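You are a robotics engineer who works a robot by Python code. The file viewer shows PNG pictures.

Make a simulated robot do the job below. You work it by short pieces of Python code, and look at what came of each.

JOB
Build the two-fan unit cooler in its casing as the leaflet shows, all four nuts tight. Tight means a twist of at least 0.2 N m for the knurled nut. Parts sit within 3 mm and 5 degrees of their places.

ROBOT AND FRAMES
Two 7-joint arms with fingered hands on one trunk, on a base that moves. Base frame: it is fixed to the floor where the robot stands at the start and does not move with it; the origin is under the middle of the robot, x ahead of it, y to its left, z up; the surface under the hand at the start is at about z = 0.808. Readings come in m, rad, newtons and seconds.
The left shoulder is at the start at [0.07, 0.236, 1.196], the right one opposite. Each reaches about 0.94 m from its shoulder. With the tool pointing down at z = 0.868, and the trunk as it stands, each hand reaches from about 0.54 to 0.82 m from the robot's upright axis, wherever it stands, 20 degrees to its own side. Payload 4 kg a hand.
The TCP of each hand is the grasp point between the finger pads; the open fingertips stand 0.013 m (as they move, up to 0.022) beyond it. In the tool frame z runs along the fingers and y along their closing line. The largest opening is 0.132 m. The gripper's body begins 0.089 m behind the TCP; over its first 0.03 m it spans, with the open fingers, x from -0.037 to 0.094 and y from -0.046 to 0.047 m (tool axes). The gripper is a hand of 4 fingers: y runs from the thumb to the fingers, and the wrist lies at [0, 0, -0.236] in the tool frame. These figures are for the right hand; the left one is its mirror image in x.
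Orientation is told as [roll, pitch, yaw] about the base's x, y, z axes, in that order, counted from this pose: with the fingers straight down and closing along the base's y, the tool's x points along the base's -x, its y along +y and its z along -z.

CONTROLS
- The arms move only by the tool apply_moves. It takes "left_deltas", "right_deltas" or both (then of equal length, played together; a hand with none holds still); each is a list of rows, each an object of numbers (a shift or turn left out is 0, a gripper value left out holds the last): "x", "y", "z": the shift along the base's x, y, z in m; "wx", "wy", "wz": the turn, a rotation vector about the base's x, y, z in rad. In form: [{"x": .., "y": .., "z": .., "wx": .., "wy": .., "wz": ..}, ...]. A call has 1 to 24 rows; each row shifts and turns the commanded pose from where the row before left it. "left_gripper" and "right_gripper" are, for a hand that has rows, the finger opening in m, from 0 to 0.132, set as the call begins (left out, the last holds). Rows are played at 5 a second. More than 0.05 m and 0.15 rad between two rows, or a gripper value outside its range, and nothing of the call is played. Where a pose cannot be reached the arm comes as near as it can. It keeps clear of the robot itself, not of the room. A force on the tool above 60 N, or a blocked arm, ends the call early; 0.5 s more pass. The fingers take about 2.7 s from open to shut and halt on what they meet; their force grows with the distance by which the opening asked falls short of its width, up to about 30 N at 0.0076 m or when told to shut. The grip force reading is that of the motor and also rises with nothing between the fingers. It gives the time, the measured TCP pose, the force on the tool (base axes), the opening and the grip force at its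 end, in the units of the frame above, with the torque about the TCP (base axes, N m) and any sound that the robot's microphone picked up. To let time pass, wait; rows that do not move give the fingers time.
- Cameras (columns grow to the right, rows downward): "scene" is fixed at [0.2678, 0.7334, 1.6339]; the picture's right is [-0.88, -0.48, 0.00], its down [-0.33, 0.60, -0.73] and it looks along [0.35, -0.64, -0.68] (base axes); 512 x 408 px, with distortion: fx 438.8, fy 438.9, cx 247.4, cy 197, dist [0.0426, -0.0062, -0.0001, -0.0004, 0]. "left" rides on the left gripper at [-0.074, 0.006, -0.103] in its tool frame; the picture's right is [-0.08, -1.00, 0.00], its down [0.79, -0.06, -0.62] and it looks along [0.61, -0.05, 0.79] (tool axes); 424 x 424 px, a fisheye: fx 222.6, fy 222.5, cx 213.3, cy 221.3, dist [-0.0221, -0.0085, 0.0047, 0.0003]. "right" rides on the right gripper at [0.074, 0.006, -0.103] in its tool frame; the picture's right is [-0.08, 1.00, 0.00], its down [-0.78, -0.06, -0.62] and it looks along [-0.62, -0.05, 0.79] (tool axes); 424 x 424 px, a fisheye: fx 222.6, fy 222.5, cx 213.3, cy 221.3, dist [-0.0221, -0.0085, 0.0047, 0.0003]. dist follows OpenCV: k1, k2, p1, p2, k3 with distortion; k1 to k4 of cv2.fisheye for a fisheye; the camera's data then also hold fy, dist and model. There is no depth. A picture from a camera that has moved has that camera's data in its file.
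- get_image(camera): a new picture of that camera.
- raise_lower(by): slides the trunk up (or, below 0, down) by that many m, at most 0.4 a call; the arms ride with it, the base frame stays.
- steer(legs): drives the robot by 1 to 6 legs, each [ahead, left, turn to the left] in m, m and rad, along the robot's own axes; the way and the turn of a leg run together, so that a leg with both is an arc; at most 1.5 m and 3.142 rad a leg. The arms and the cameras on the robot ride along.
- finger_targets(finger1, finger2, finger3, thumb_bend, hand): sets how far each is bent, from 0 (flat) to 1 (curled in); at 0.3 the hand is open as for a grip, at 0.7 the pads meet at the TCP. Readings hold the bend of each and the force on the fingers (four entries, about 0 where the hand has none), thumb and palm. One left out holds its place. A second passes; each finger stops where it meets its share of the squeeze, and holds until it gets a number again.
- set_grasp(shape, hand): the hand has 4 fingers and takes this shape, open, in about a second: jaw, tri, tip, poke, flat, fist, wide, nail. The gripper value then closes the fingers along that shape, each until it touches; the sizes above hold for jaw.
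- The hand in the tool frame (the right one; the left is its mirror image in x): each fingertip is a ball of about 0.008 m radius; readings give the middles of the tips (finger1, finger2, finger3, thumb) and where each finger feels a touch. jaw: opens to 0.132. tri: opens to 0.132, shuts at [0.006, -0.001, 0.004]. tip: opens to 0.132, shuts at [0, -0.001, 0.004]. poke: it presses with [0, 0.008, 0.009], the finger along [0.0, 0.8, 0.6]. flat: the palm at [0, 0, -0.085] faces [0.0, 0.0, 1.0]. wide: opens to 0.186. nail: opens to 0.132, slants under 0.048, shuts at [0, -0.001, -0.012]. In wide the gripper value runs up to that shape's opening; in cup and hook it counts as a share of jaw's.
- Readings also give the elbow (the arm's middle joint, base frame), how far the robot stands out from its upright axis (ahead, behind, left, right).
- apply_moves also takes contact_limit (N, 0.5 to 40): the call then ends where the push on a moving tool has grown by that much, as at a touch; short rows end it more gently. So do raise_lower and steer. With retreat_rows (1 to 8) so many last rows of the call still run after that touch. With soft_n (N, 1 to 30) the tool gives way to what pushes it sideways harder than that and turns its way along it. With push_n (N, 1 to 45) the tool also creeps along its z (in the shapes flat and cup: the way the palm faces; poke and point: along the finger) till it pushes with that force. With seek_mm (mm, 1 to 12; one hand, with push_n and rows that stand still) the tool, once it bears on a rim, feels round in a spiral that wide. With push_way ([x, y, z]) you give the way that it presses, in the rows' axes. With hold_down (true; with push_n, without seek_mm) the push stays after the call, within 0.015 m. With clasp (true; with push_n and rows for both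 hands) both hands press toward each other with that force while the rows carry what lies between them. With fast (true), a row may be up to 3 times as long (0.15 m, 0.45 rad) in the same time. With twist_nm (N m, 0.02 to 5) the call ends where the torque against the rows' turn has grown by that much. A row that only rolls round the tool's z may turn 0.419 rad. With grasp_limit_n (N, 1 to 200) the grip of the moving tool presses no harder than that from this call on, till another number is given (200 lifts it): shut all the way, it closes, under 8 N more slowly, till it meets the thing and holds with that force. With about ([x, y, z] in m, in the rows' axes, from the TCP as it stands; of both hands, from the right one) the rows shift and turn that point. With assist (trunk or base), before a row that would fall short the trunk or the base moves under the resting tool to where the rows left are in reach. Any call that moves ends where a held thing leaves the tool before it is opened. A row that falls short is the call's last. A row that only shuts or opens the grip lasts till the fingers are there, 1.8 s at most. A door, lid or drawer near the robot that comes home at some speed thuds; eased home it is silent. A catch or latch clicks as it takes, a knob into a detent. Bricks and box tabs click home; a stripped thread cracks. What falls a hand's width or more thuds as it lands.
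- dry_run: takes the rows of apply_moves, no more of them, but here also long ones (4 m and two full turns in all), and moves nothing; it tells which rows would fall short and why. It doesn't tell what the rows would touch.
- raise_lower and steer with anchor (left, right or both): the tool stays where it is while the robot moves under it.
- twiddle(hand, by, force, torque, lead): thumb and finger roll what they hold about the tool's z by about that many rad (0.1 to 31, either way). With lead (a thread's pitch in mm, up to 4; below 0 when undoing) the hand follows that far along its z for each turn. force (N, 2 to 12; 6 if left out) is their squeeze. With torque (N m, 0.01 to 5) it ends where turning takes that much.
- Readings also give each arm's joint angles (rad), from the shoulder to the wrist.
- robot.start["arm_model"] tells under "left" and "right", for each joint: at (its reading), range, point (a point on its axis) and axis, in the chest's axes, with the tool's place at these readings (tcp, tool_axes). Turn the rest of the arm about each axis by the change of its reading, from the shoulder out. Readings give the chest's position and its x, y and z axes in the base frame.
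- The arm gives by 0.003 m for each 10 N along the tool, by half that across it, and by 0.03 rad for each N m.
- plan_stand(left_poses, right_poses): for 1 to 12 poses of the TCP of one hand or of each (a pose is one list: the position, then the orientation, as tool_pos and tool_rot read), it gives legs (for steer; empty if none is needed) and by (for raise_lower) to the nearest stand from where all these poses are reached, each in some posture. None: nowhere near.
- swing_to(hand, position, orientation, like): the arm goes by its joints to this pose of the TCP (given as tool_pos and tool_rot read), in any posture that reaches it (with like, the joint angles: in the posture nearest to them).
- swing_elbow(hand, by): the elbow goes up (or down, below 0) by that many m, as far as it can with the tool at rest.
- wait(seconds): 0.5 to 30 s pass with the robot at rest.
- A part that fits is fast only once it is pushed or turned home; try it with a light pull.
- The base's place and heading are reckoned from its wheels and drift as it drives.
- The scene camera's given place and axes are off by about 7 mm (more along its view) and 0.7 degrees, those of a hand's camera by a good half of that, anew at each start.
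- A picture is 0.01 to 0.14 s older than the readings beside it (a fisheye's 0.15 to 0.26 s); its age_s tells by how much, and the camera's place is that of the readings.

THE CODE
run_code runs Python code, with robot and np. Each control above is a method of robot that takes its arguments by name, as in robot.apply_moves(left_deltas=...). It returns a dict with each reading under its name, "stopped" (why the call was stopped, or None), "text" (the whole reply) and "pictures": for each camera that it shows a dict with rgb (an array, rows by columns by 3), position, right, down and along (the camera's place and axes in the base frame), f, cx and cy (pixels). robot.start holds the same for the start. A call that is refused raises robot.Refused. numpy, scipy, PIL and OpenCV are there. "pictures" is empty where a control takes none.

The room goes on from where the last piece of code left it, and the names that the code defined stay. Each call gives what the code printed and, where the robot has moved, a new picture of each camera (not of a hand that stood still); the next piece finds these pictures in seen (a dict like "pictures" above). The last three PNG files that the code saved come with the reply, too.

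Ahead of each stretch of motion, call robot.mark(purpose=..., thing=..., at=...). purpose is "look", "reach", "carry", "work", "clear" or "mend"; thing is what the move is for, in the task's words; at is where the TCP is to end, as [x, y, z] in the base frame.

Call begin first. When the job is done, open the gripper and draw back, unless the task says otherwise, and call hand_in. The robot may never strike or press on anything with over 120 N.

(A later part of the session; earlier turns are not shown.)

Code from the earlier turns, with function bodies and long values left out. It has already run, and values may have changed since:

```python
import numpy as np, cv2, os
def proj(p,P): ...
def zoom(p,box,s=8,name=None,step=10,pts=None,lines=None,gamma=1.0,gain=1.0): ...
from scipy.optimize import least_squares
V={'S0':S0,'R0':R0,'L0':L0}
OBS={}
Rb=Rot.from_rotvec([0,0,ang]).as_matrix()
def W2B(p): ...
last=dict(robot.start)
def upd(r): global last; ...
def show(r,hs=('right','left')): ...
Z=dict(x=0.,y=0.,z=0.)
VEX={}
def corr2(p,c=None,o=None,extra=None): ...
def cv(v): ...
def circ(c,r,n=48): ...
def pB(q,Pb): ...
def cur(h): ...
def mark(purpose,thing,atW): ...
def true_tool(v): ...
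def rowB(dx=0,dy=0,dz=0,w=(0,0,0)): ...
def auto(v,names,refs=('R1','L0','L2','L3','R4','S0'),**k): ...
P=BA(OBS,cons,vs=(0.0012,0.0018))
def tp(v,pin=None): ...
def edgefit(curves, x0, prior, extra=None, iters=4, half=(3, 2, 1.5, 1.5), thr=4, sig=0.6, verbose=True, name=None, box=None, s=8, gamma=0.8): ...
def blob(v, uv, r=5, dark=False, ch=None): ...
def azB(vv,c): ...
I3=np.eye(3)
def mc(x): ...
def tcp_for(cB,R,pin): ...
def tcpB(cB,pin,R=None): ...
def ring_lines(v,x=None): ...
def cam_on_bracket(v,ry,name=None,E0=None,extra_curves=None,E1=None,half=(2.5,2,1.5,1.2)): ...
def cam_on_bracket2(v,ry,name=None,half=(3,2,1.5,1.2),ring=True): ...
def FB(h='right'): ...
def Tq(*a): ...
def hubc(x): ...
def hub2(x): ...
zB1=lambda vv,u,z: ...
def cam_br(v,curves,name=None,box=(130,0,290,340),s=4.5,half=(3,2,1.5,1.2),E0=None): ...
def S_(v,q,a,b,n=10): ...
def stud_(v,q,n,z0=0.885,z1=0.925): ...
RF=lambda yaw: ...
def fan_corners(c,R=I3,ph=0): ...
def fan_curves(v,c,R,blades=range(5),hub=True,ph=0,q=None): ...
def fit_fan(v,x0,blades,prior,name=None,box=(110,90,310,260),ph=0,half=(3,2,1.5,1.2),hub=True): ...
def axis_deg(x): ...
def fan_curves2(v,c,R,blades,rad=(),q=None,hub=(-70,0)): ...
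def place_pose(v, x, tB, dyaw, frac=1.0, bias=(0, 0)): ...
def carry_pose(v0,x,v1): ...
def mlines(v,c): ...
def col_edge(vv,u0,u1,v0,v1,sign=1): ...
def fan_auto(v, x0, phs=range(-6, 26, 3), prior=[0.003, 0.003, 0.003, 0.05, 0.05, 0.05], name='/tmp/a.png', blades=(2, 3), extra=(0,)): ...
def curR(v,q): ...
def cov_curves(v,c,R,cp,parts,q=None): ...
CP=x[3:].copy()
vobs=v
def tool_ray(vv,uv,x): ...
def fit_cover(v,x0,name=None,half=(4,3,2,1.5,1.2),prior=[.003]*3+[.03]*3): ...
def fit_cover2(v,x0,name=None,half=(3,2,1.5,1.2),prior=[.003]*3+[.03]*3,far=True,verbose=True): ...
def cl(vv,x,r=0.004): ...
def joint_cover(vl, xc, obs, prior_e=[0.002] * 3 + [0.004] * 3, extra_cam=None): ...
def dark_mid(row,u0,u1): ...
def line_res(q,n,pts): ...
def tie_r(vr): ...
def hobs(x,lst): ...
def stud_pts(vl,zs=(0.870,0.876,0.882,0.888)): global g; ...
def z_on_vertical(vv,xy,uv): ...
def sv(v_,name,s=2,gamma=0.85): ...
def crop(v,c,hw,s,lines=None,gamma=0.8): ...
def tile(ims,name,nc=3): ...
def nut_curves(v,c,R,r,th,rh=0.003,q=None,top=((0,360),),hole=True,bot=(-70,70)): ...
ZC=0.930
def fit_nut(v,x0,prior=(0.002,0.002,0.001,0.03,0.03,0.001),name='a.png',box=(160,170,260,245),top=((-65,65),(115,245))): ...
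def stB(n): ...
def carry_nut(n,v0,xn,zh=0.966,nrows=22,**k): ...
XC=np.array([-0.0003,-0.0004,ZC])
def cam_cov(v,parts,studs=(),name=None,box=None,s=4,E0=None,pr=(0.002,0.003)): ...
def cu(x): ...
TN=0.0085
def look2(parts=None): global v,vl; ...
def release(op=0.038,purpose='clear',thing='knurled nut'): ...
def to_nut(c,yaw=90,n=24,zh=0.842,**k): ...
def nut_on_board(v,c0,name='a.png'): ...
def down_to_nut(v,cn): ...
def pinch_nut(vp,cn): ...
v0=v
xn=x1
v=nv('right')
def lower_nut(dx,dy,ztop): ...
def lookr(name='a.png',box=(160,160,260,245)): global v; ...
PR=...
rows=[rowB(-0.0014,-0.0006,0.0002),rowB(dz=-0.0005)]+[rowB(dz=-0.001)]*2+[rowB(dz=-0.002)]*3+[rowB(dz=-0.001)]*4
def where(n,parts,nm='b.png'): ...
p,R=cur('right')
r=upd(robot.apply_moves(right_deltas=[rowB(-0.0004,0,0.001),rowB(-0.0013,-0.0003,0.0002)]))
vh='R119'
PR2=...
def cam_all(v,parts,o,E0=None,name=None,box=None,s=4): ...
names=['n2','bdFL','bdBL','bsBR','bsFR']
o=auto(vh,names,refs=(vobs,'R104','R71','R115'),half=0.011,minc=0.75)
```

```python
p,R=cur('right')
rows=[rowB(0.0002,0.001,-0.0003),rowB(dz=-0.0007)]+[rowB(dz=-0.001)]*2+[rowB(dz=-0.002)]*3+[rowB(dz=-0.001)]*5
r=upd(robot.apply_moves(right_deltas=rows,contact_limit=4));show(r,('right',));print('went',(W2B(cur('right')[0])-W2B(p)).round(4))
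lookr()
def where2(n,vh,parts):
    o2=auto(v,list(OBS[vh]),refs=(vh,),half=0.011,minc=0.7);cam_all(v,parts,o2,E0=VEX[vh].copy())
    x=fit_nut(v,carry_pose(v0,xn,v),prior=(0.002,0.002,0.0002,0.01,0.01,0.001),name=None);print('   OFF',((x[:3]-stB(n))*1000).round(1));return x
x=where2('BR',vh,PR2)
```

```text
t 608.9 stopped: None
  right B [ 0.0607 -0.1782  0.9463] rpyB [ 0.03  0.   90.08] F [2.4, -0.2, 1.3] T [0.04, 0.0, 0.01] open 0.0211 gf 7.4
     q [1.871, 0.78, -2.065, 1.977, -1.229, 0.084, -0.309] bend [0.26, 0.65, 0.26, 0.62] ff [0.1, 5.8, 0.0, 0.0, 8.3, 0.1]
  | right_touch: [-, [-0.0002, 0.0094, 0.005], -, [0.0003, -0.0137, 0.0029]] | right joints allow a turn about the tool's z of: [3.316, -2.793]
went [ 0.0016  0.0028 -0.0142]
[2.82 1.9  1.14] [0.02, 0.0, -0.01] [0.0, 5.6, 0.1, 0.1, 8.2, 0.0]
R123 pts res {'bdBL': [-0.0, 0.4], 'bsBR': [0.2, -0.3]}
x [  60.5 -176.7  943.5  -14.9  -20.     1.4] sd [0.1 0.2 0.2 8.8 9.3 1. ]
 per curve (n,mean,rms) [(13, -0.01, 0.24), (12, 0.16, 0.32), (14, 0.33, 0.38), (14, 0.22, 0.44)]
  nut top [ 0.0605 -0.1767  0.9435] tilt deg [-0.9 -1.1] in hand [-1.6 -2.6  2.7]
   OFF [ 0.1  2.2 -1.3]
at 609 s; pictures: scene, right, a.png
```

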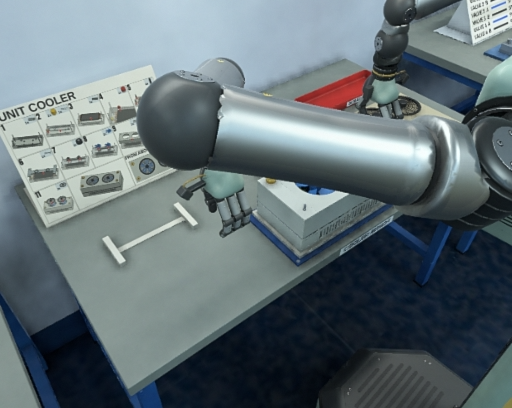

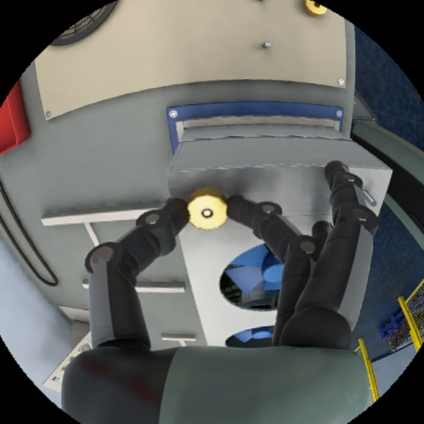

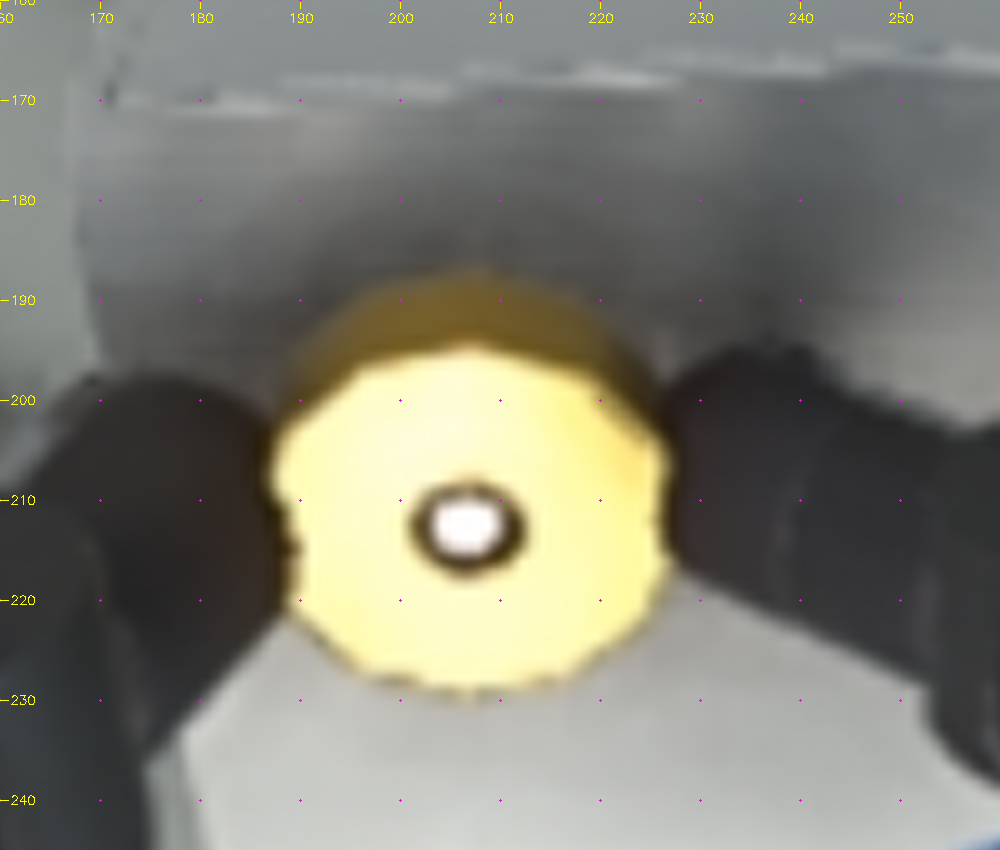

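```python
p,R=cur('right');mark('work','knurled nut',p+np.array([0,0,-0.004]))
r=upd(robot.apply_moves(right_deltas=[rowB(0.0012,0.0006,0)]));show(r,('right',))
r=upd(robot.twiddle(hand='right',by=31,lead=1.0,torque=0.15,force=8));show(r,('right',))
lookr()
```

```text
t 609.6 stopped: None
  right B [ 0.0608 -0.1782  0.9461] rpyB [ 0.06  0.01 90.09] F [1.3, 1.5, 2.2] T [0.0, 0.02, 0.03] open 0.0212 gf 7.0
     q [1.869, 0.78, -2.065, 1.976, -1.229, 0.086, -0.311] bend [0.26, 0.65, 0.26, 0.62] ff [0.0, 6.6, 0.0, 0.1, 6.9, 0.0]
  | right_touch: [-, [0.0001, 0.0098, 0.0049], -, [-0.0002, -0.0133, 0.0028]] | right joints allow a turn about the tool's z of: [3.316, -2.793]
t 673.6 stopped: None
  right B [ 0.0602 -0.1772  0.9427] rpyB [ -0.08  -0.04 -80.76] F [0.1, 0.3, 0.9] T [-0.05, -0.01, 0.03] open 0.0264 gf 0.1
     q [1.587, 0.831, -1.688, 1.934, -1.468, -0.031, 2.616] bend [0.14, 0.62, 0.26, 0.62] ff [0.0, 0.3, 0.0, 0.0, 0.0, 0.0]
  | left_mean force: [-0.02, -0.06, -0.22] | right_mean force: [0.25, 0.06, 0.35] | fingers rolled: 18.675 | strokes: 7
[-0.46  0.03  0.39] [0.03, 0.01, 0.06] [0.0, 0.2, 0.0, 0.0, 0.0, 0.0]
at 674 s; pictures: scene, right, a.png
```

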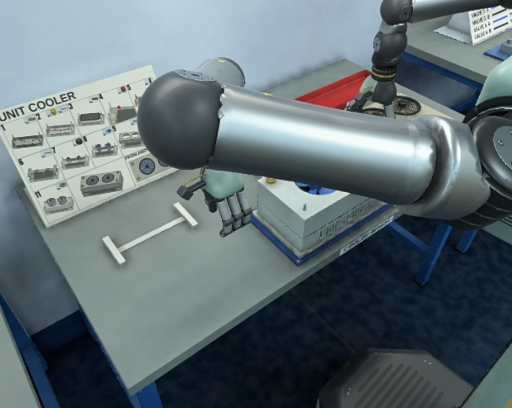

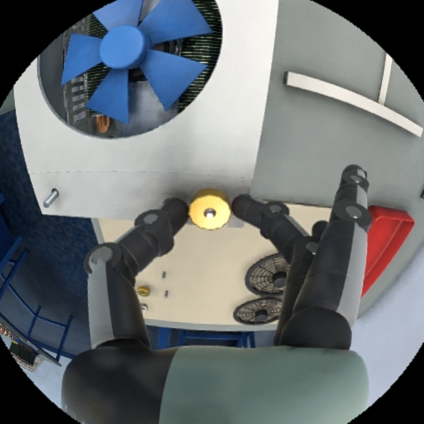

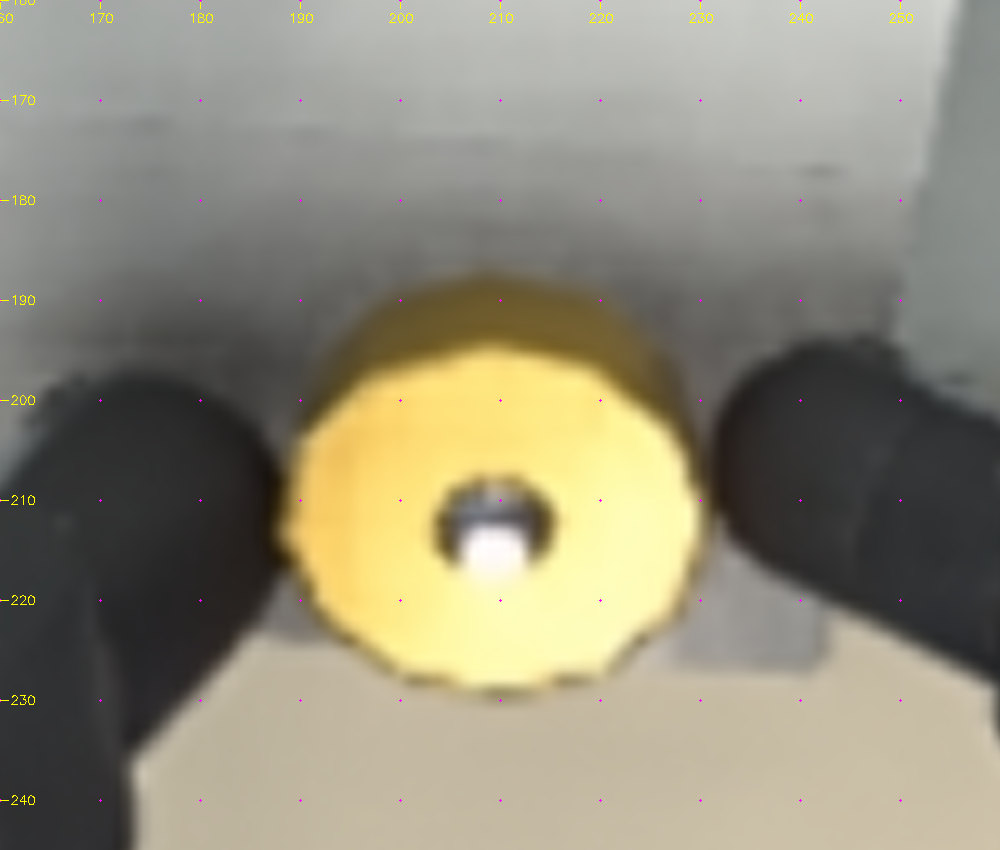

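```python
r=upd(robot.twiddle(hand='right',by=12,lead=1.0,torque=0.15,force=8));show(r,('right',))
lookr()
```

```text
t 723.4 stopped: the twist at the wrist rose to the torque asked for
  right B [ 0.062  -0.1784  0.9437] rpyB [-1.02 -1.12 67.4 ] F [-0.1, 0.3, 0.6] T [0.03, 0.0, -0.01] open 0.0287 gf 0.1
     q [1.571, 0.853, -1.665, 1.962, -1.463, -0.054, 0.033] bend [0.01, 0.61, 0.01, 0.61] ff [0.0, 0.0, 0.0, 0.0, 0.1, 0.0]
  | left_mean force: [0.1, 0.23, 0.21] | right_mean force: [-0.18, 0.36, 0.08] | fingers rolled: 7.383 | strokes: 6 | stopped: the twist at the wrist rose to the torque asked for
[-0.02 -0.11  0.29] [0.01, -0.02, 0.02] [0.0, 0.0, 0.0, 0.0, 0.0, 0.1]
at 724 s; pictures: scene, right, a.png
```

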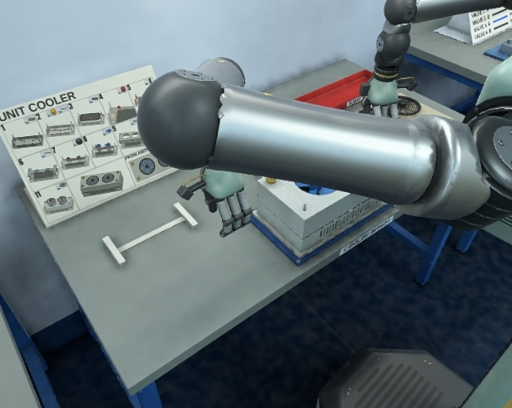

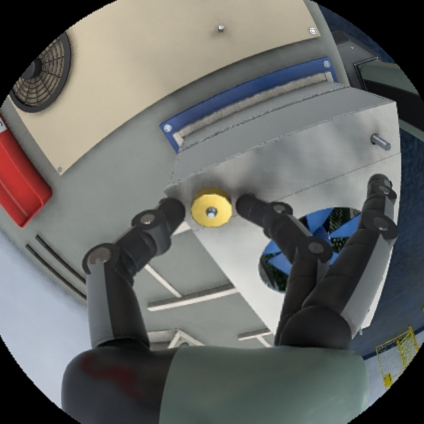

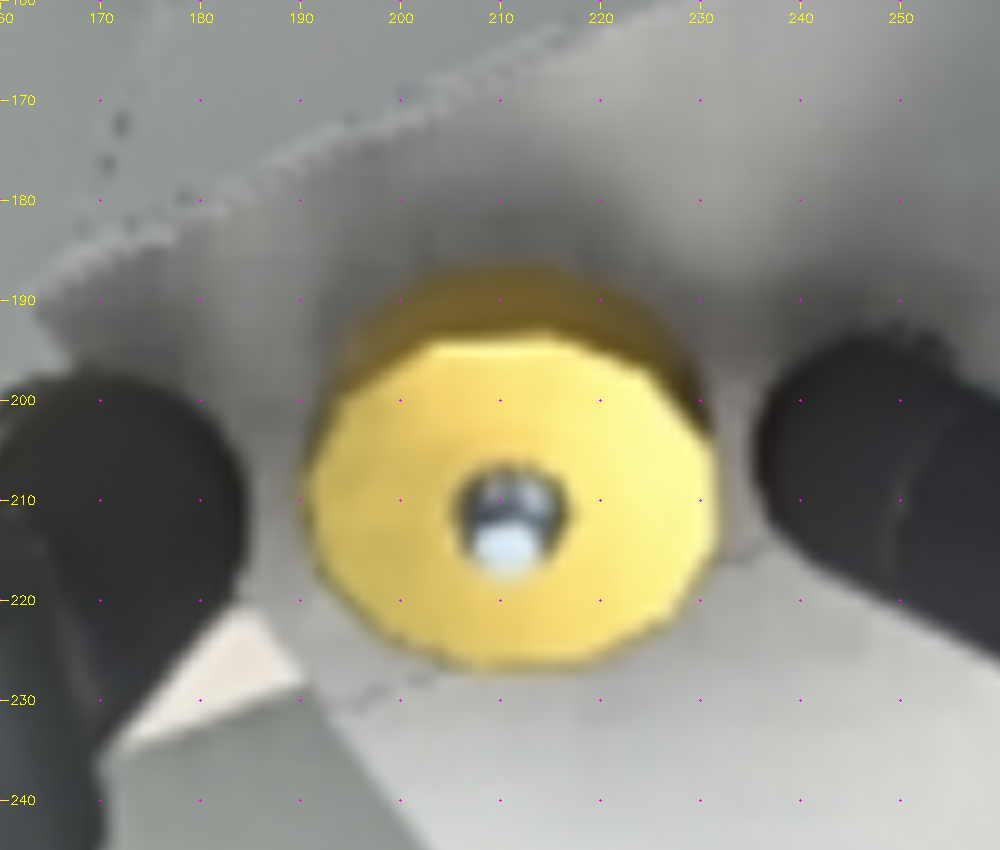

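```python
def tighten(dz=0.0,nmax=24):
    r=upd(robot.apply_moves(right_deltas=[rowB(dz=dz)]+[Z]*4,right_gripper=0.0,grasp_limit_n=24));show(r,('right',));print(FB())
    ff=last['right_finger forces']
    if min(ff[1],ff[4])<15 or max(ff[0],ff[2])>0.8 or abs(FB()[2])>4: print('check grip');lookr();return
    r=upd(robot.apply_moves(right_deltas=[rowB(w=(0,0,-0.045))]*nmax,twist_nm=0.3));show(r,('right',))
    lookr()
tighten(-0.0007)
```

```text
t 726.0 stopped: None
  right B [ 0.0598 -0.1797  0.943 ] rpyB [-0.91 -1.07 67.56] F [-0.6, 0.8, 0.7] T [0.02, 0.04, 0.08] open 0.0193 gf 23.9
     q [1.597, 0.853, -1.703, 1.962, -1.44, -0.045, 0.031] bend [0.25, 0.65, 0.23, 0.64] ff [0.0, 21.9, 0.0, 0.0, 21.1, 0.1]
  | left_mean force: [-0.05, 0.11, -0.03] | right_mean force: [-0.23, 0.93, 0.03] | right_touch: [-, [-0.0011, 0.0126, 0.0055], -, [0.0013, -0.0119, 0.0026]] | right joints allow a turn about the tool's z of: [2.967, -2.967]
[-0.59  0.75  0.03]
t 734.4 stopped: None
  right B [ 0.0572 -0.1785  0.9432] rpyB [-1.19 -0.87  5.9 ] F [-7.6, 4.4, -0.6] T [0.08, 0.02, 0.14] open 0.0191 gf 23.7
     q [1.843, 0.777, -2.039, 1.984, -1.257, 0.045, 1.176] bend [0.27, 0.65, 0.26, 0.64] ff [0.1, 22.9, 0.0, 0.0, 19.9, 0.0]
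  | right_touch: [-, [-0.0011, 0.013, 0.0051], -, [-0.0028, -0.0109, 0.0031]] | right joints allow a turn about the tool's z of: [1.745, -4.189]
[-8.21  0.86  0.4 ] [0.04, 0.01, 0.07] [0.0, 23.1, 0.0, 0.0, 19.8, 0.0]
at 735 s; pictures: scene, right, a.png
```

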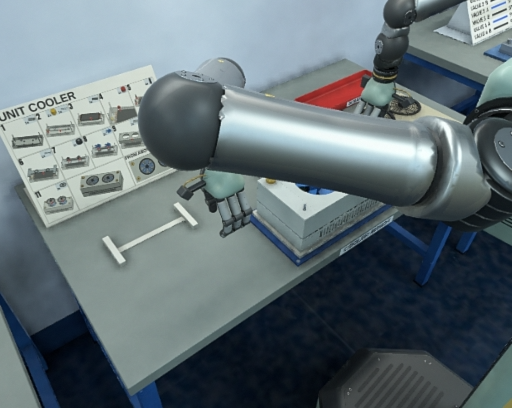

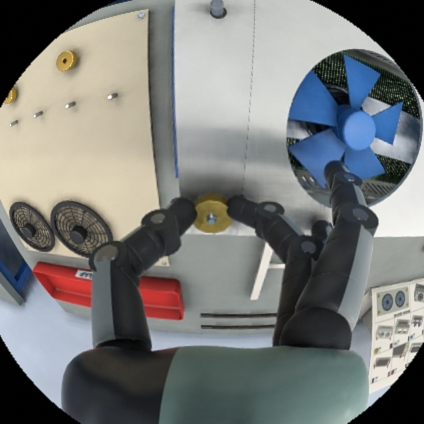

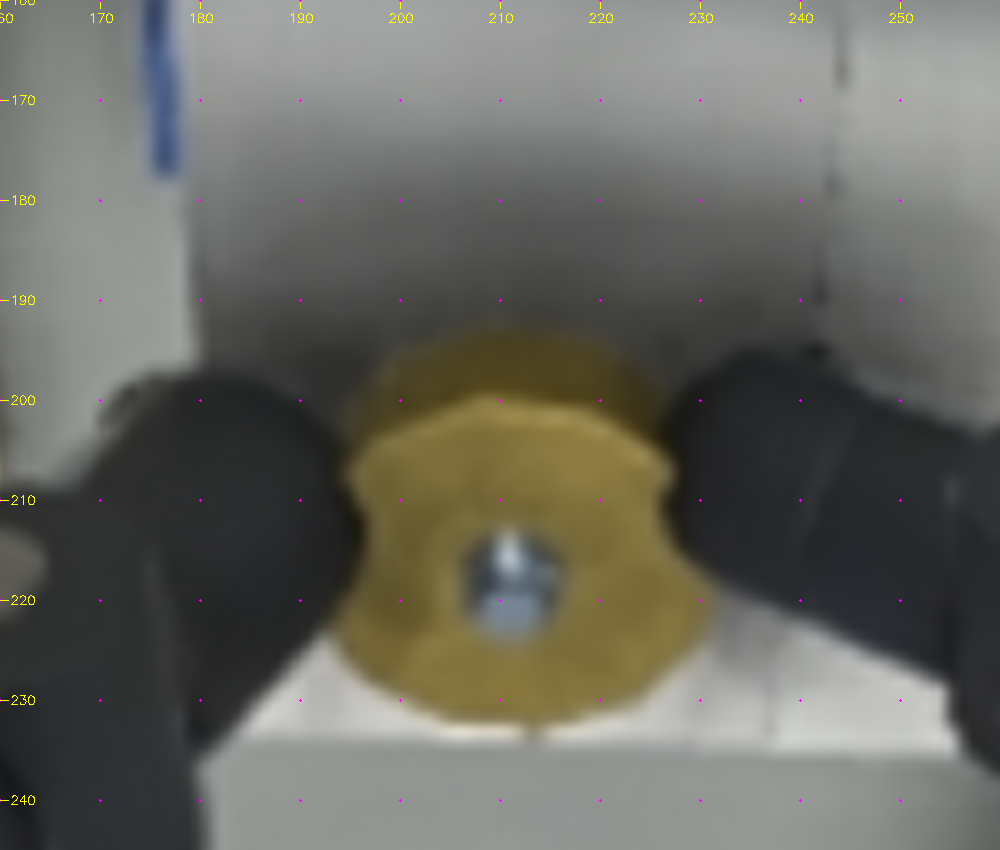

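```python
p,R=cur('right');mark('mend','knurled nut',p)
r=upd(robot.apply_moves(right_deltas=[Z]*2,right_gripper=0.034));show(r,('right',))
lookr()
def nut_inhand(v,z0=0.0015,name='b.png'):
    # the nut's top centre in the tool frame, from its outline (depth from the outline's size and the prior z0)
    q_=cv(v);p,R=true_tool(v);hole=blob(v,(210,213),r=9,dark=True)
    def cu(x):
        c=W2B(p+R@x);return nut_curves(v,c,I3,0.0126,TN,q=q_,top=((-70,70),(110,250)),hole=False,bot=(-55,55))
    best=None
    x=edgefit(cu,[-0.001,-0.0005,z0],[0.003,0.003,0.001],half=(6,3,1.5,1.2),name=name,box={v:(160,160,260,245)},s=10)
    return x
xi=nut_inhand(v,0.0018)
```

```text
t 737.5 stopped: None
  right B [ 0.0562 -0.1782  0.9436] rpyB [-0.97 -0.62  5.93] F [0.2, 0.9, 4.2] T [0.14, -0.06, 0.02] open 0.0351 gf 0.1
     q [1.845, 0.78, -2.035, 1.99, -1.257, 0.051, 1.178] bend [0.01, 0.6, 0.01, 0.59] ff [0.0, 0.0, 0.1, 0.0, 0.0, 0.0]
  | left_mean force: [-0.14, 0.13, -0.03] | right_mean force: [-1.01, 0.98, 0.94] | right joints allow a turn about the tool's z of: [1.745, -4.189]
[-0.14  0.52  3.  ] [0.01, 0.02, -0.03] [0.0, 0.6, 0.0, 0.0, 0.0, 0.1]
x [-5.4 -0.2  1.7] sd [0.4 0.1 0.6]
 per curve (n,mean,rms) [(14, 0.41, 0.49), (14, 0.05, 0.19), (14, -0.38, 0.48)]
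at 738 s; pictures: scene, right, a.png, b.png
```

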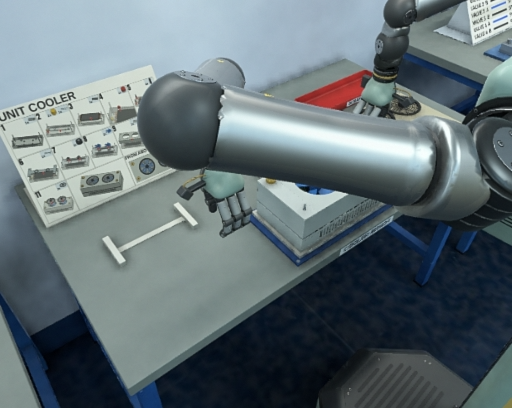

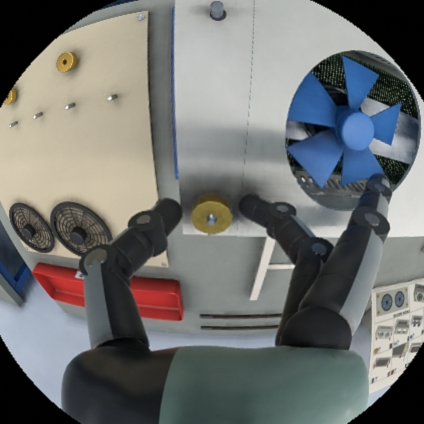

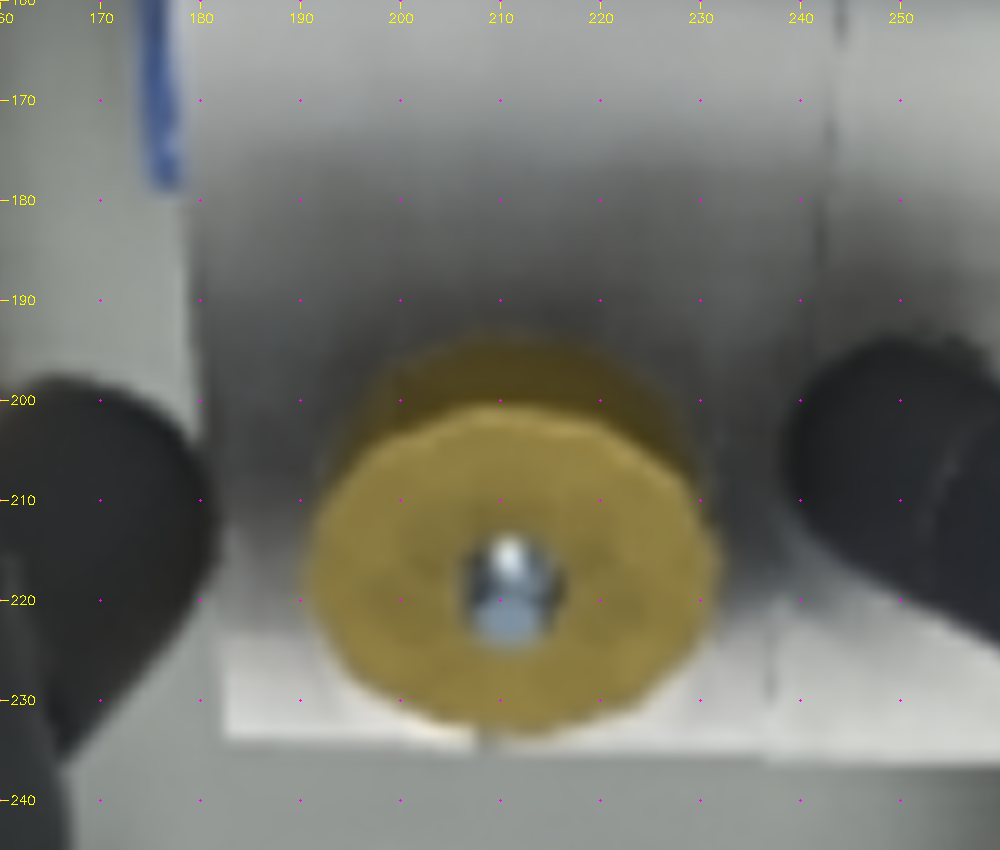

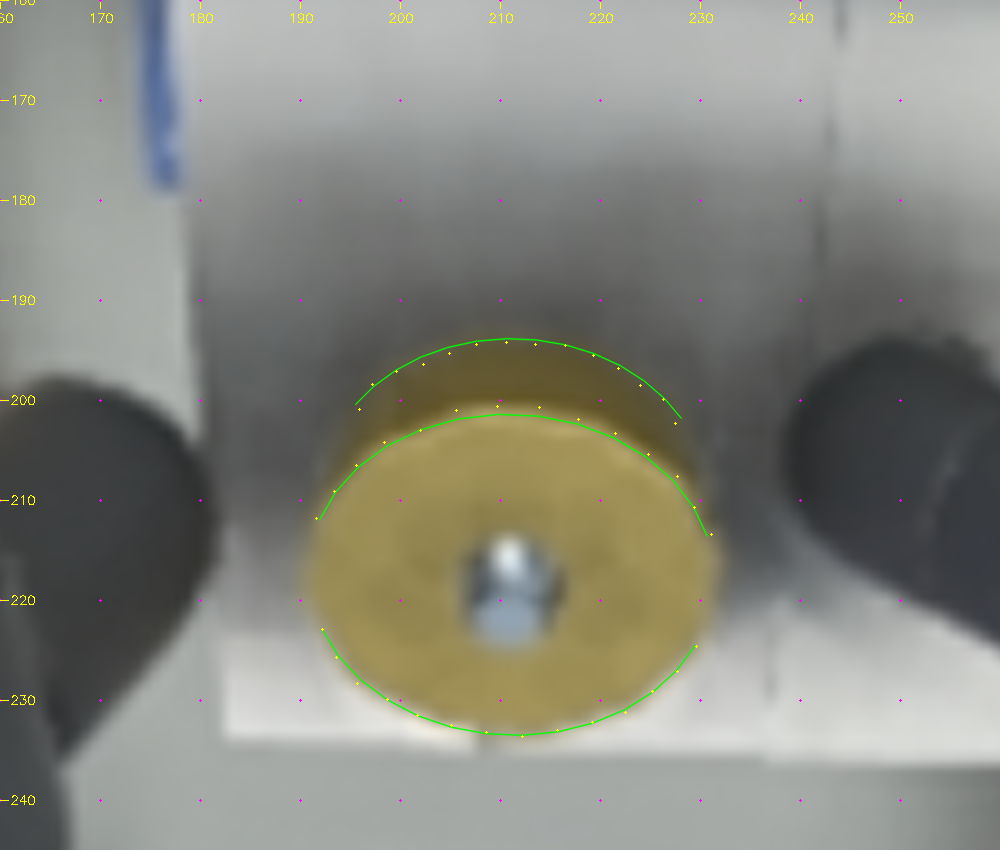

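```python
def recentre(xi,dz=0.0,tgt=(-0.0008,-0.0004),**k):
    p,R=cur('right');d=Rb.T@(R@np.array([xi[0]-tgt[0],xi[1]-tgt[1],0]));print('shift',d.round(4))
    r=upd(robot.apply_moves(right_deltas=[rowB(d[0]*0.6,d[1]*0.6,dz),rowB(d[0]*0.4,d[1]*0.4,0)],**k));show(r,('right',))
recentre(xi,0.0003)
lookr();xi=nut_inhand(v,0.0018)
```

```text
shift [0.0046 0.0006 0.    ]
t 738.7 stopped: None
  right B [ 0.0635 -0.1768  0.9443] rpyB [-0.83 -1.14  5.93] F [0.1, 0.6, 0.8] T [-0.01, 0.03, -0.01] open 0.0346 gf 0.0
     q [1.841, 0.773, -2.033, 1.969, -1.253, 0.047, 1.164] bend [0.01, 0.6, 0.01, 0.59] ff [0.0, 0.2, 0.0, 0.0, 0.0, 0.1]
  | right joints allow a turn about the tool's z of: [1.745, -4.189]
[-0.32  0.47  1.96] [0.09, -0.01, 0.01] [0.0, 0.1, 0.0, 0.0, 0.1, 0.0]
x [-10.2  -2.5  16.9] sd [0.7 0.2 1.1]
 per curve (n,mean,rms) [(4, -0.53, 0.54), (14, -0.21, 0.62), (14, 0.03, 0.51)]
at 739 s; pictures: scene, right, a.png, b.png
```

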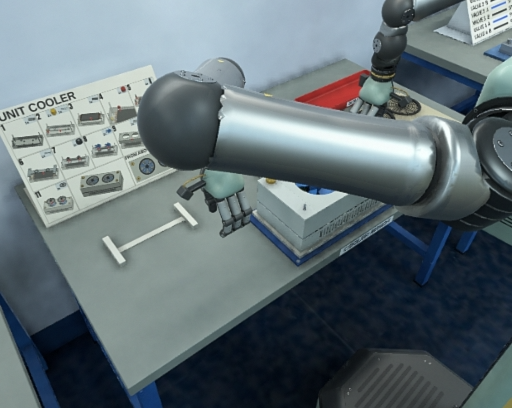

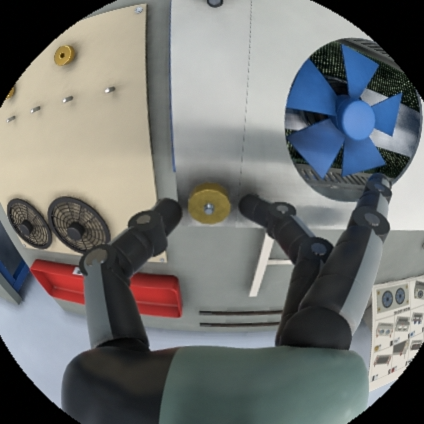

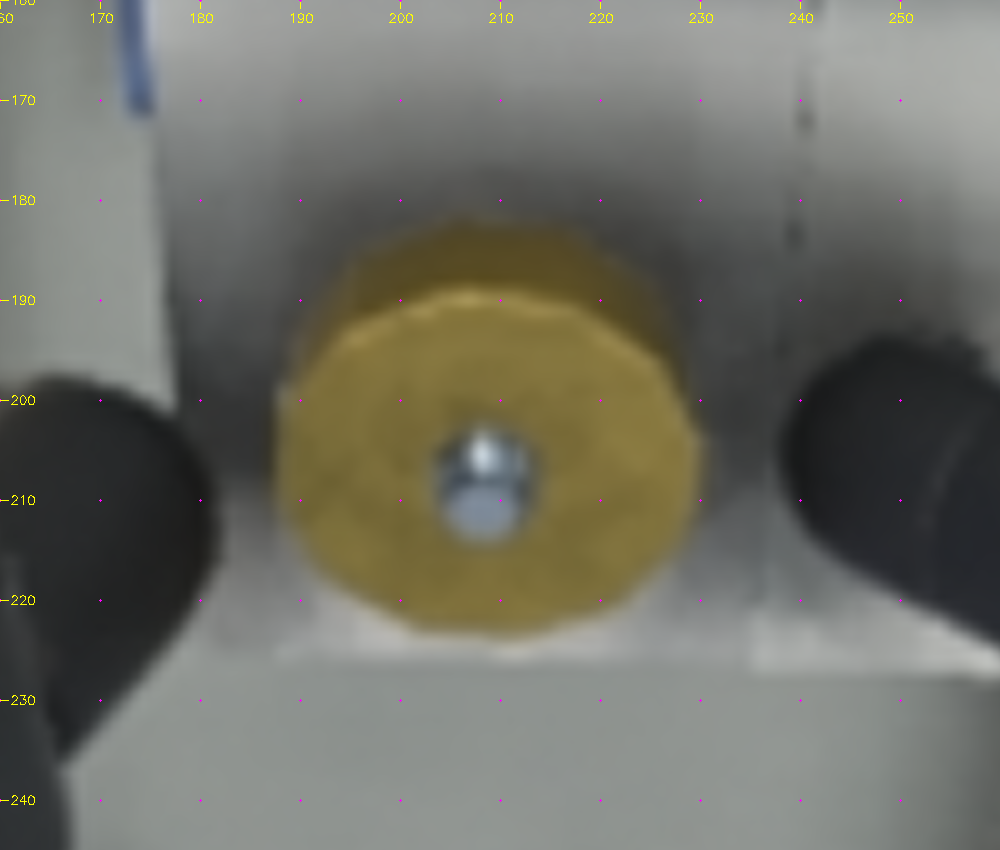

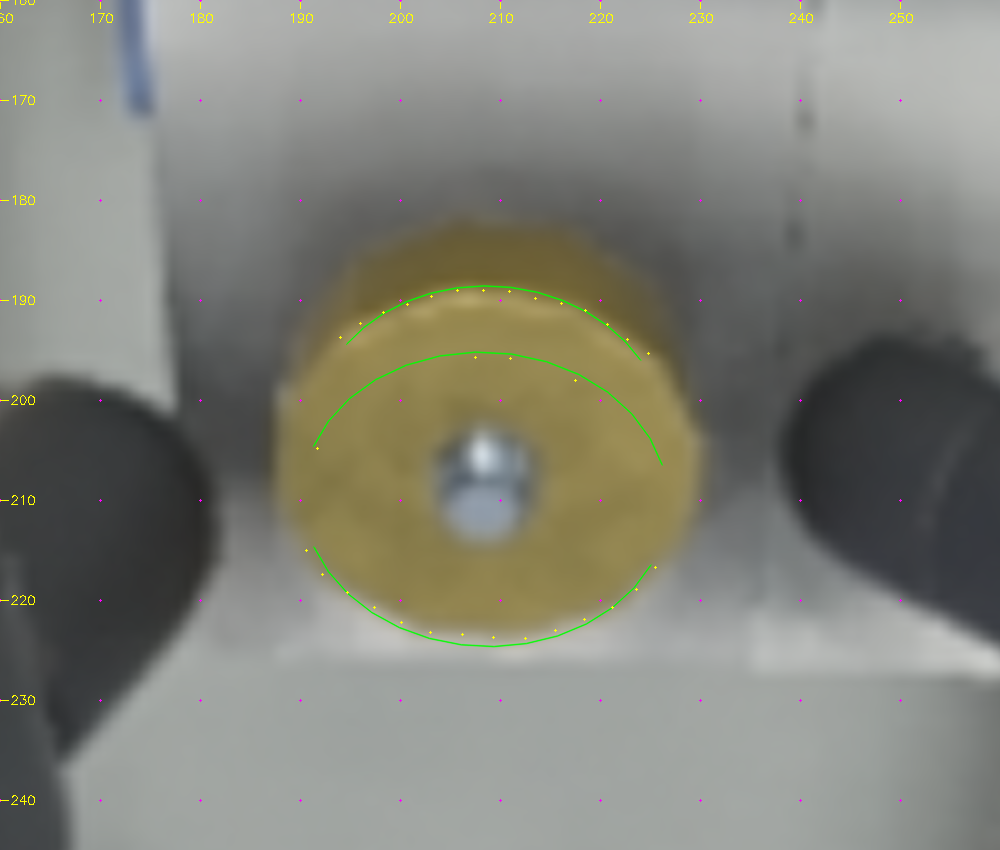

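```python
def nut_inhand(v,z0=0.0015,name='b.png',sz=0.0003):
    q_=cv(v);p,R=true_tool(v);rgb=np.asarray(V[v]['rgb'],float)
    m=(rgb[...,0]-rgb[...,2]>0.28*rgb[...,0])&(rgb[...,0]>45);m[:165]=0;m[250:]=0;m[:,:170]=0;m[:,250:]=0
    yy,xx=np.nonzero(m);u0=np.array([(xx.min()+xx.max())/2,np.percentile(yy,99.7)-16.0])
    f=lambda x:pB(q_,W2B(p+R@np.array([x[0],x[1],z0]))[None])[0]-u0
    x0=least_squares(f,[0,0],x_scale=0.001).x
    def cu(x):
        c=W2B(p+R@x);return nut_curves(v,c,I3,0.0126,TN,q=q_,top=((-70,70),(110,250)),hole=False,bot=(-55,55))
    return edgefit(cu,[x0[0],x0[1],z0],[0.003,0.003,sz],half=(2.5,1.5,1.2,1.2),name=name,box={v:(160,160,260,245)},s=10)
xi=nut_inhand(v,0.002)
recentre(xi,0.0,right_gripper=0.029)
lookr();xi=nut_inhand(v,0.002)
```

```text
x [ 2.8 -1.   1.8] sd [0.2 0.1 0.3]
 per curve (n,mean,rms) [(14, 0.27, 0.38), (14, 0.19, 0.29), (14, -0.05, 0.37)]
shift [-0.0036 -0.0009 -0.0001]
t 740.1 stopped: None
  right B [ 0.0611 -0.1809  0.9438] rpyB [-1.   -1.28  5.82] F [-0.9, -1.1, 1.0] T [0.05, 0.05, 0.0] open 0.0281 gf 0.1
     q [1.843, 0.782, -2.033, 1.984, -1.255, 0.04, 1.173] bend [0.03, 0.62, 0.01, 0.62] ff [0.0, 0.1, 0.0, 0.0, 0.0, 0.0]
  | right joints allow a turn about the tool's z of: [1.745, -4.189]
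[-0.34  0.51  0.36] [0.01, 0.04, 0.02] [0.1, 0.0, 0.0, 0.1, 0.1, 0.1]
x [-0.8  0.5  1.6] sd [0.3 0.1 0.5]
 per curve (n,mean,rms) [(14, 0.24, 0.34), (14, 0.26, 0.33), (14, 0.03, 0.35)]
at 741 s; pictures: scene, right, a.png, b.png
```

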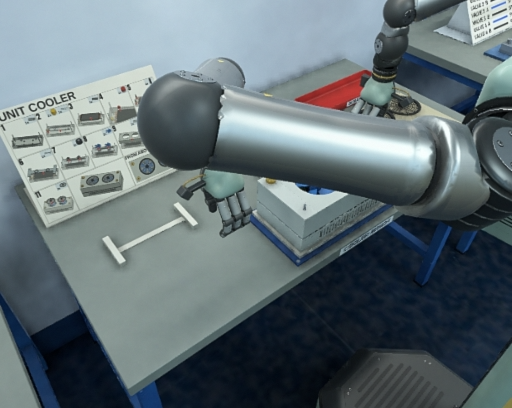

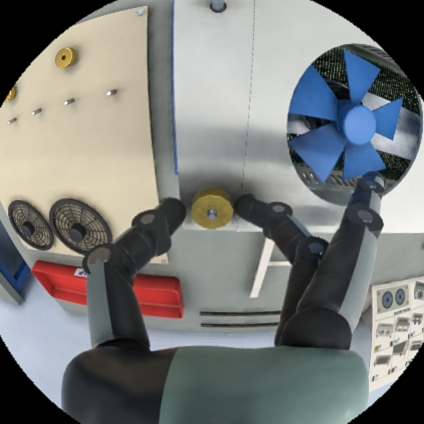

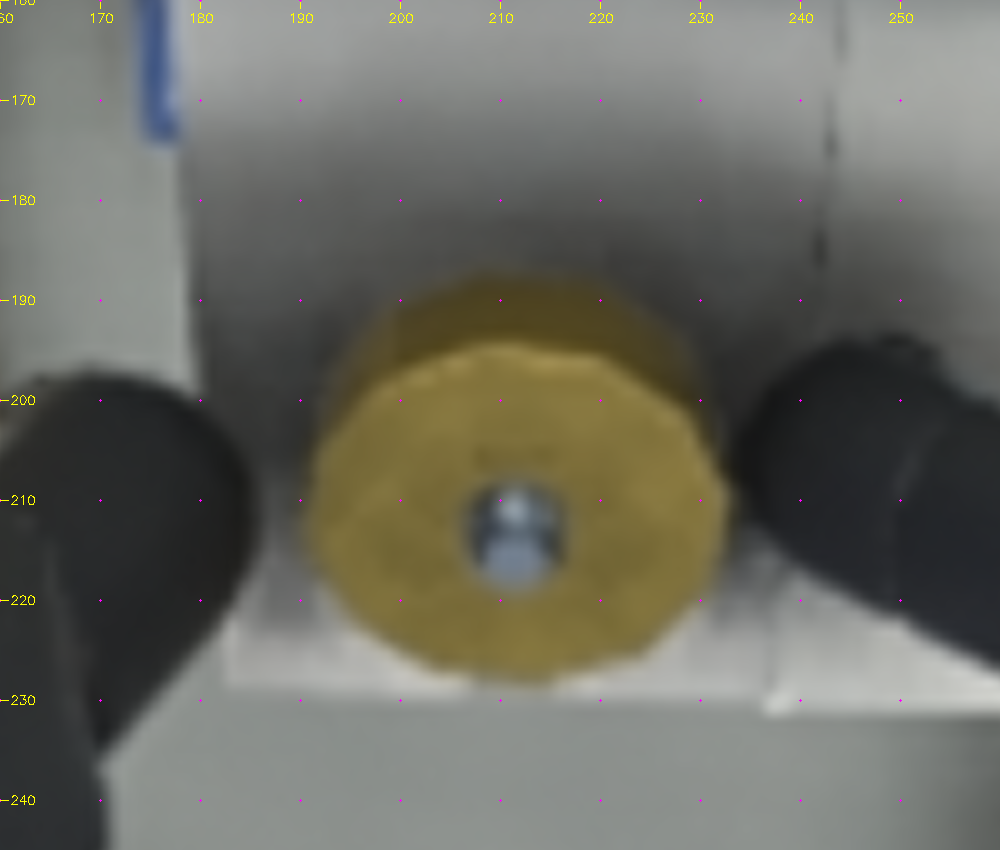

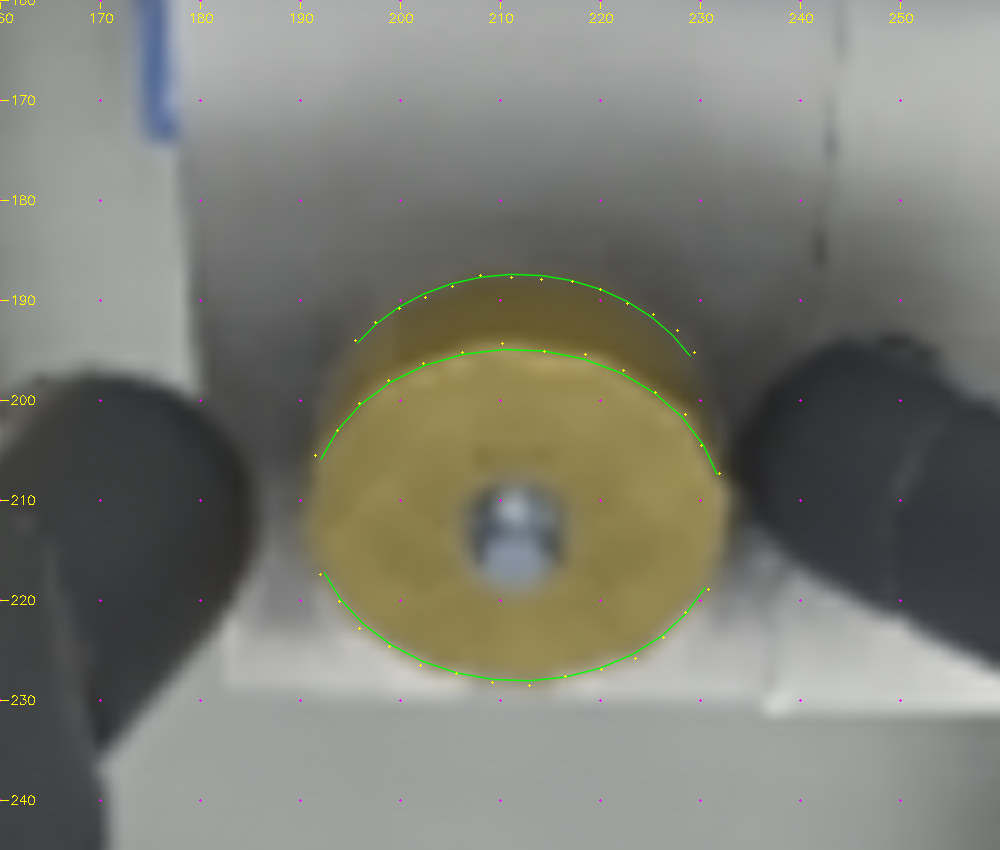

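```python
def tighten(dz=0.0,nmax=14,F=30,dy=0.0):
    p,R=cur('right');mark('work','knurled nut',p);d=Rb.T@(R@np.array([0,dy,0]))
    r=upd(robot.apply_moves(right_deltas=[rowB(d[0],d[1],dz)]+[Z]*4,right_gripper=0.0,grasp_limit_n=F));show(r,('right',));print(FB())
    ff=last['right_finger forces']
    if min(ff[1],ff[4])<15 or max(ff[0],ff[2])>0.8 or abs(FB()[2])>4 or np.hypot(*FB()[:2])>4: print('check grip');lookr();return
    r=upd(robot.apply_moves(right_deltas=[rowB(w=(0,0,-0.045))]*nmax,twist_nm=0.3));show(r,('right',))
    lookr()
tighten(0.0,dy=0.0006)
```

```text
t 742.7 stopped: None
  right B [ 0.0595 -0.1801  0.9427] rpyB [-0.95 -0.98  5.87] F [-3.6, 1.1, -0.1] T [0.06, -0.01, 0.02] open 0.0213 gf 30.3
     q [1.84, 0.78, -2.033, 1.984, -1.255, 0.042, 1.171] bend [0.24, 0.65, 0.2, 0.64] ff [0.1, 25.5, 0.1, 0.1, 26.1, 0.0]
  | left_mean force: [0.15, -0.05, -0.01] | right_mean force: [-3.69, 0.44, 0.12] | right_touch: [-, [-0.0013, 0.0142, 0.0042], -, [-0.002, -0.0117, 0.0041]] | right joints allow a turn about the tool's z of: [1.745, -4.189]
[-3.54 -1.11  0.12]
t 746.0 stopped: stopped in row 11 (right hand): the torque grew by the amount asked; the commanded pose is now the measured one
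  right B [ 0.0606 -0.1781  0.9427] rpyB [ -0.68  -0.89 -19.8 ] F [0.3, -0.4, -0.2] T [0.05, -0.01, 0.24] open 0.0212 gf 29.9
     q [1.854, 0.764, -2.058, 1.972, -1.241, 0.059, 1.62] bend [0.27, 0.65, 0.27, 0.64] ff [0.0, 28.1, 0.0, 0.0, 28.3, 0.0]
  | right_touch: [-, [0.0003, 0.0131, 0.0045], -, [0.0013, -0.011, 0.002]] | right joints allow a turn about the tool's z of: [1.396, -4.712] | stopped in row 11 (right hand): the torque grew by the amount asked; the commanded pose is now the measured one
[ 1.22 -0.58 -0.17] [0.05, -0.02, 0.29] [0.1, 28.0, 0.0, 0.1, 28.4, 0.0]
at 746 s; pictures: scene, right, a.png
```

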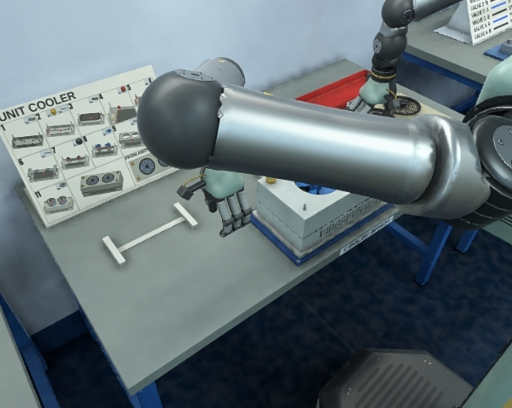

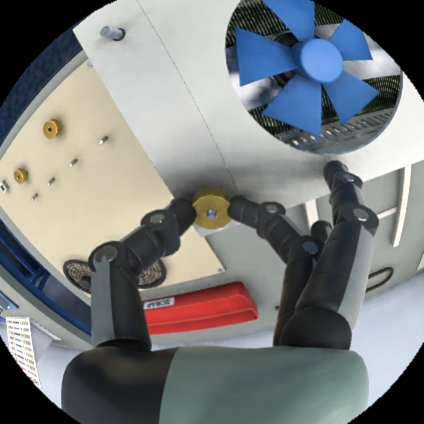

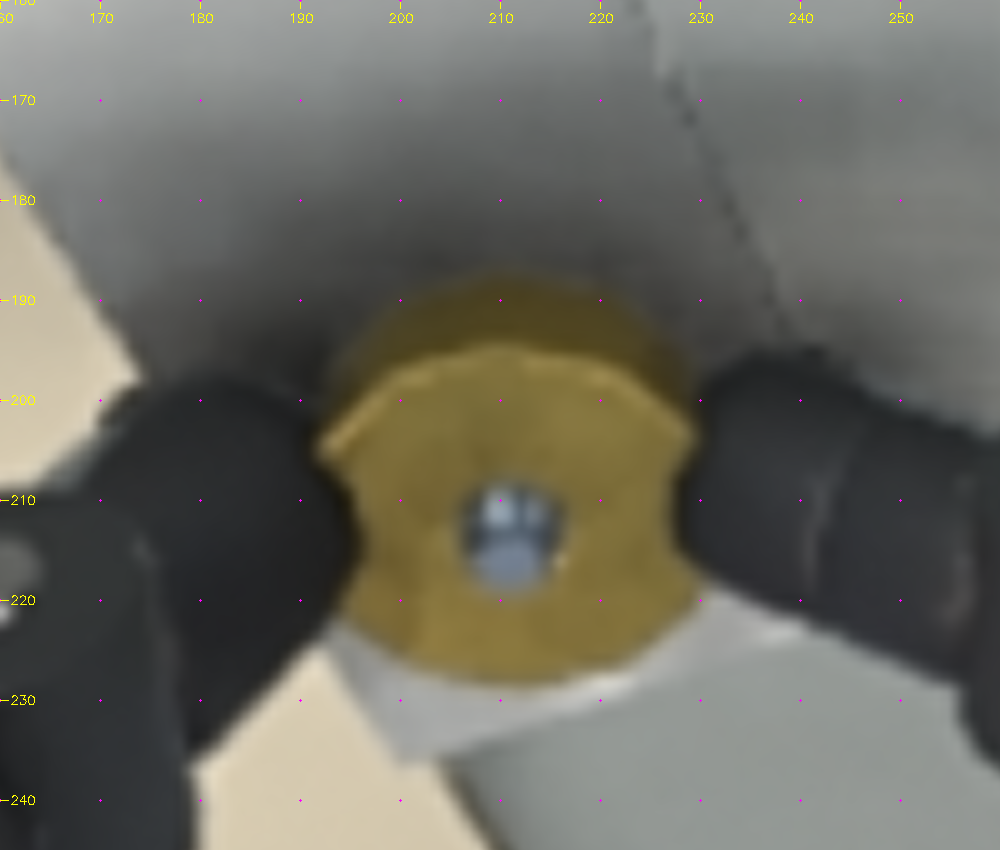

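```python
def tq(n=4):
    t=[]
    for i in range(n): upd(robot.wait(seconds=0.5));t.append(last['right_torque'][2])
    print('Tz',t,'mean',round(float(np.mean(t)),3));return np.mean(t)
tq()
```

```text
Tz [0.27, 0.28, 0.29, 0.25] mean 0.273
at 749 s; pictures: scene
```

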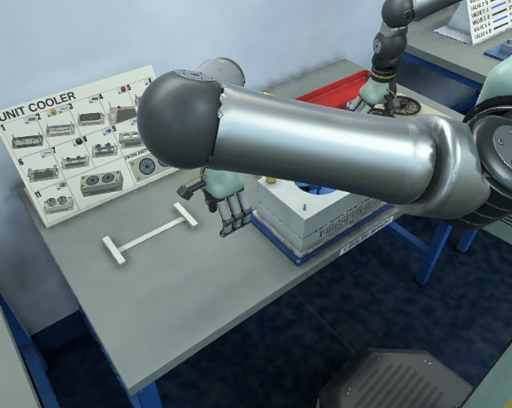

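```python
r=upd(robot.apply_moves(right_deltas=[rowB(w=(0,0,-0.03))]*4,twist_nm=0.08));show(r,('right',))
t_=tq(1)
c=W2B(P['n2']);c[2]=0.819
rows=to_nut(c,n=20,dry=True,verbose=True)
```

```text
t 749.6 stopped: stopped in row 4 (right hand): the torque grew by the amount asked; the commanded pose is now the measured one
  right B [ 0.0608 -0.1776  0.9416] rpyB [ -0.63  -0.45 -22.07] F [1.0, -1.2, 0.2] T [0.06, -0.06, 0.28] open 0.0212 gf 30.3
     q [1.847, 0.77, -2.049, 1.969, -1.244, 0.063, 1.655] bend [0.27, 0.65, 0.27, 0.64] ff [0.1, 29.0, 0.0, 0.0, 29.2, 0.1]
  | right_touch: [-, [-0.0008, 0.0135, 0.0041], -, [0.0011, -0.0115, 0.0028]] | right joints allow a turn about the tool's z of: [1.396, -4.712] | stopped in row 4 (right hand): the torque grew by the amount asked; the commanded pose is now the measured one
Tz [0.33] mean 0.33
(20, np.float64(0.0421), np.float64(0.167))
[[ 0.061 -0.178  0.948]
 [ 0.061 -0.178  0.967]
 [ 0.058 -0.181  0.982]
 [ 0.053 -0.19   0.987]
 [ 0.046 -0.201  0.987]
 [ 0.038 -0.213  0.987]
 [ 0.03  -0.225  0.988]
 [ 0.022 -0.237  0.988]
 [ 0.014 -0.249  0.988]
 [ 0.007 -0.261  0.988]
 [-0.001 -0.273  0.989]
 [-0.009 -0.285  0.989]
 [-0.017 -0.297  0.989]
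 [-0.025 -0.309  0.989]
 [-0.035 -0.322  0.976]
 [-0.049 -0.335  0.938]
 [-0.059 -0.344  0.901]
 [-0.064 -0.348  0.872]
 [-0.064 -0.348  0.853]
 [-0.064 -0.348  0.847]]
every row is in reach
right fingertips at the last pose, as now bent (base frame): [[0.202, -0.425, 0.844], [0.266, -0.429, 0.844], [0.221, -0.383, 0.844], [0.298, -0.444, 0.845]]
at 750 s; pictures: scene
```

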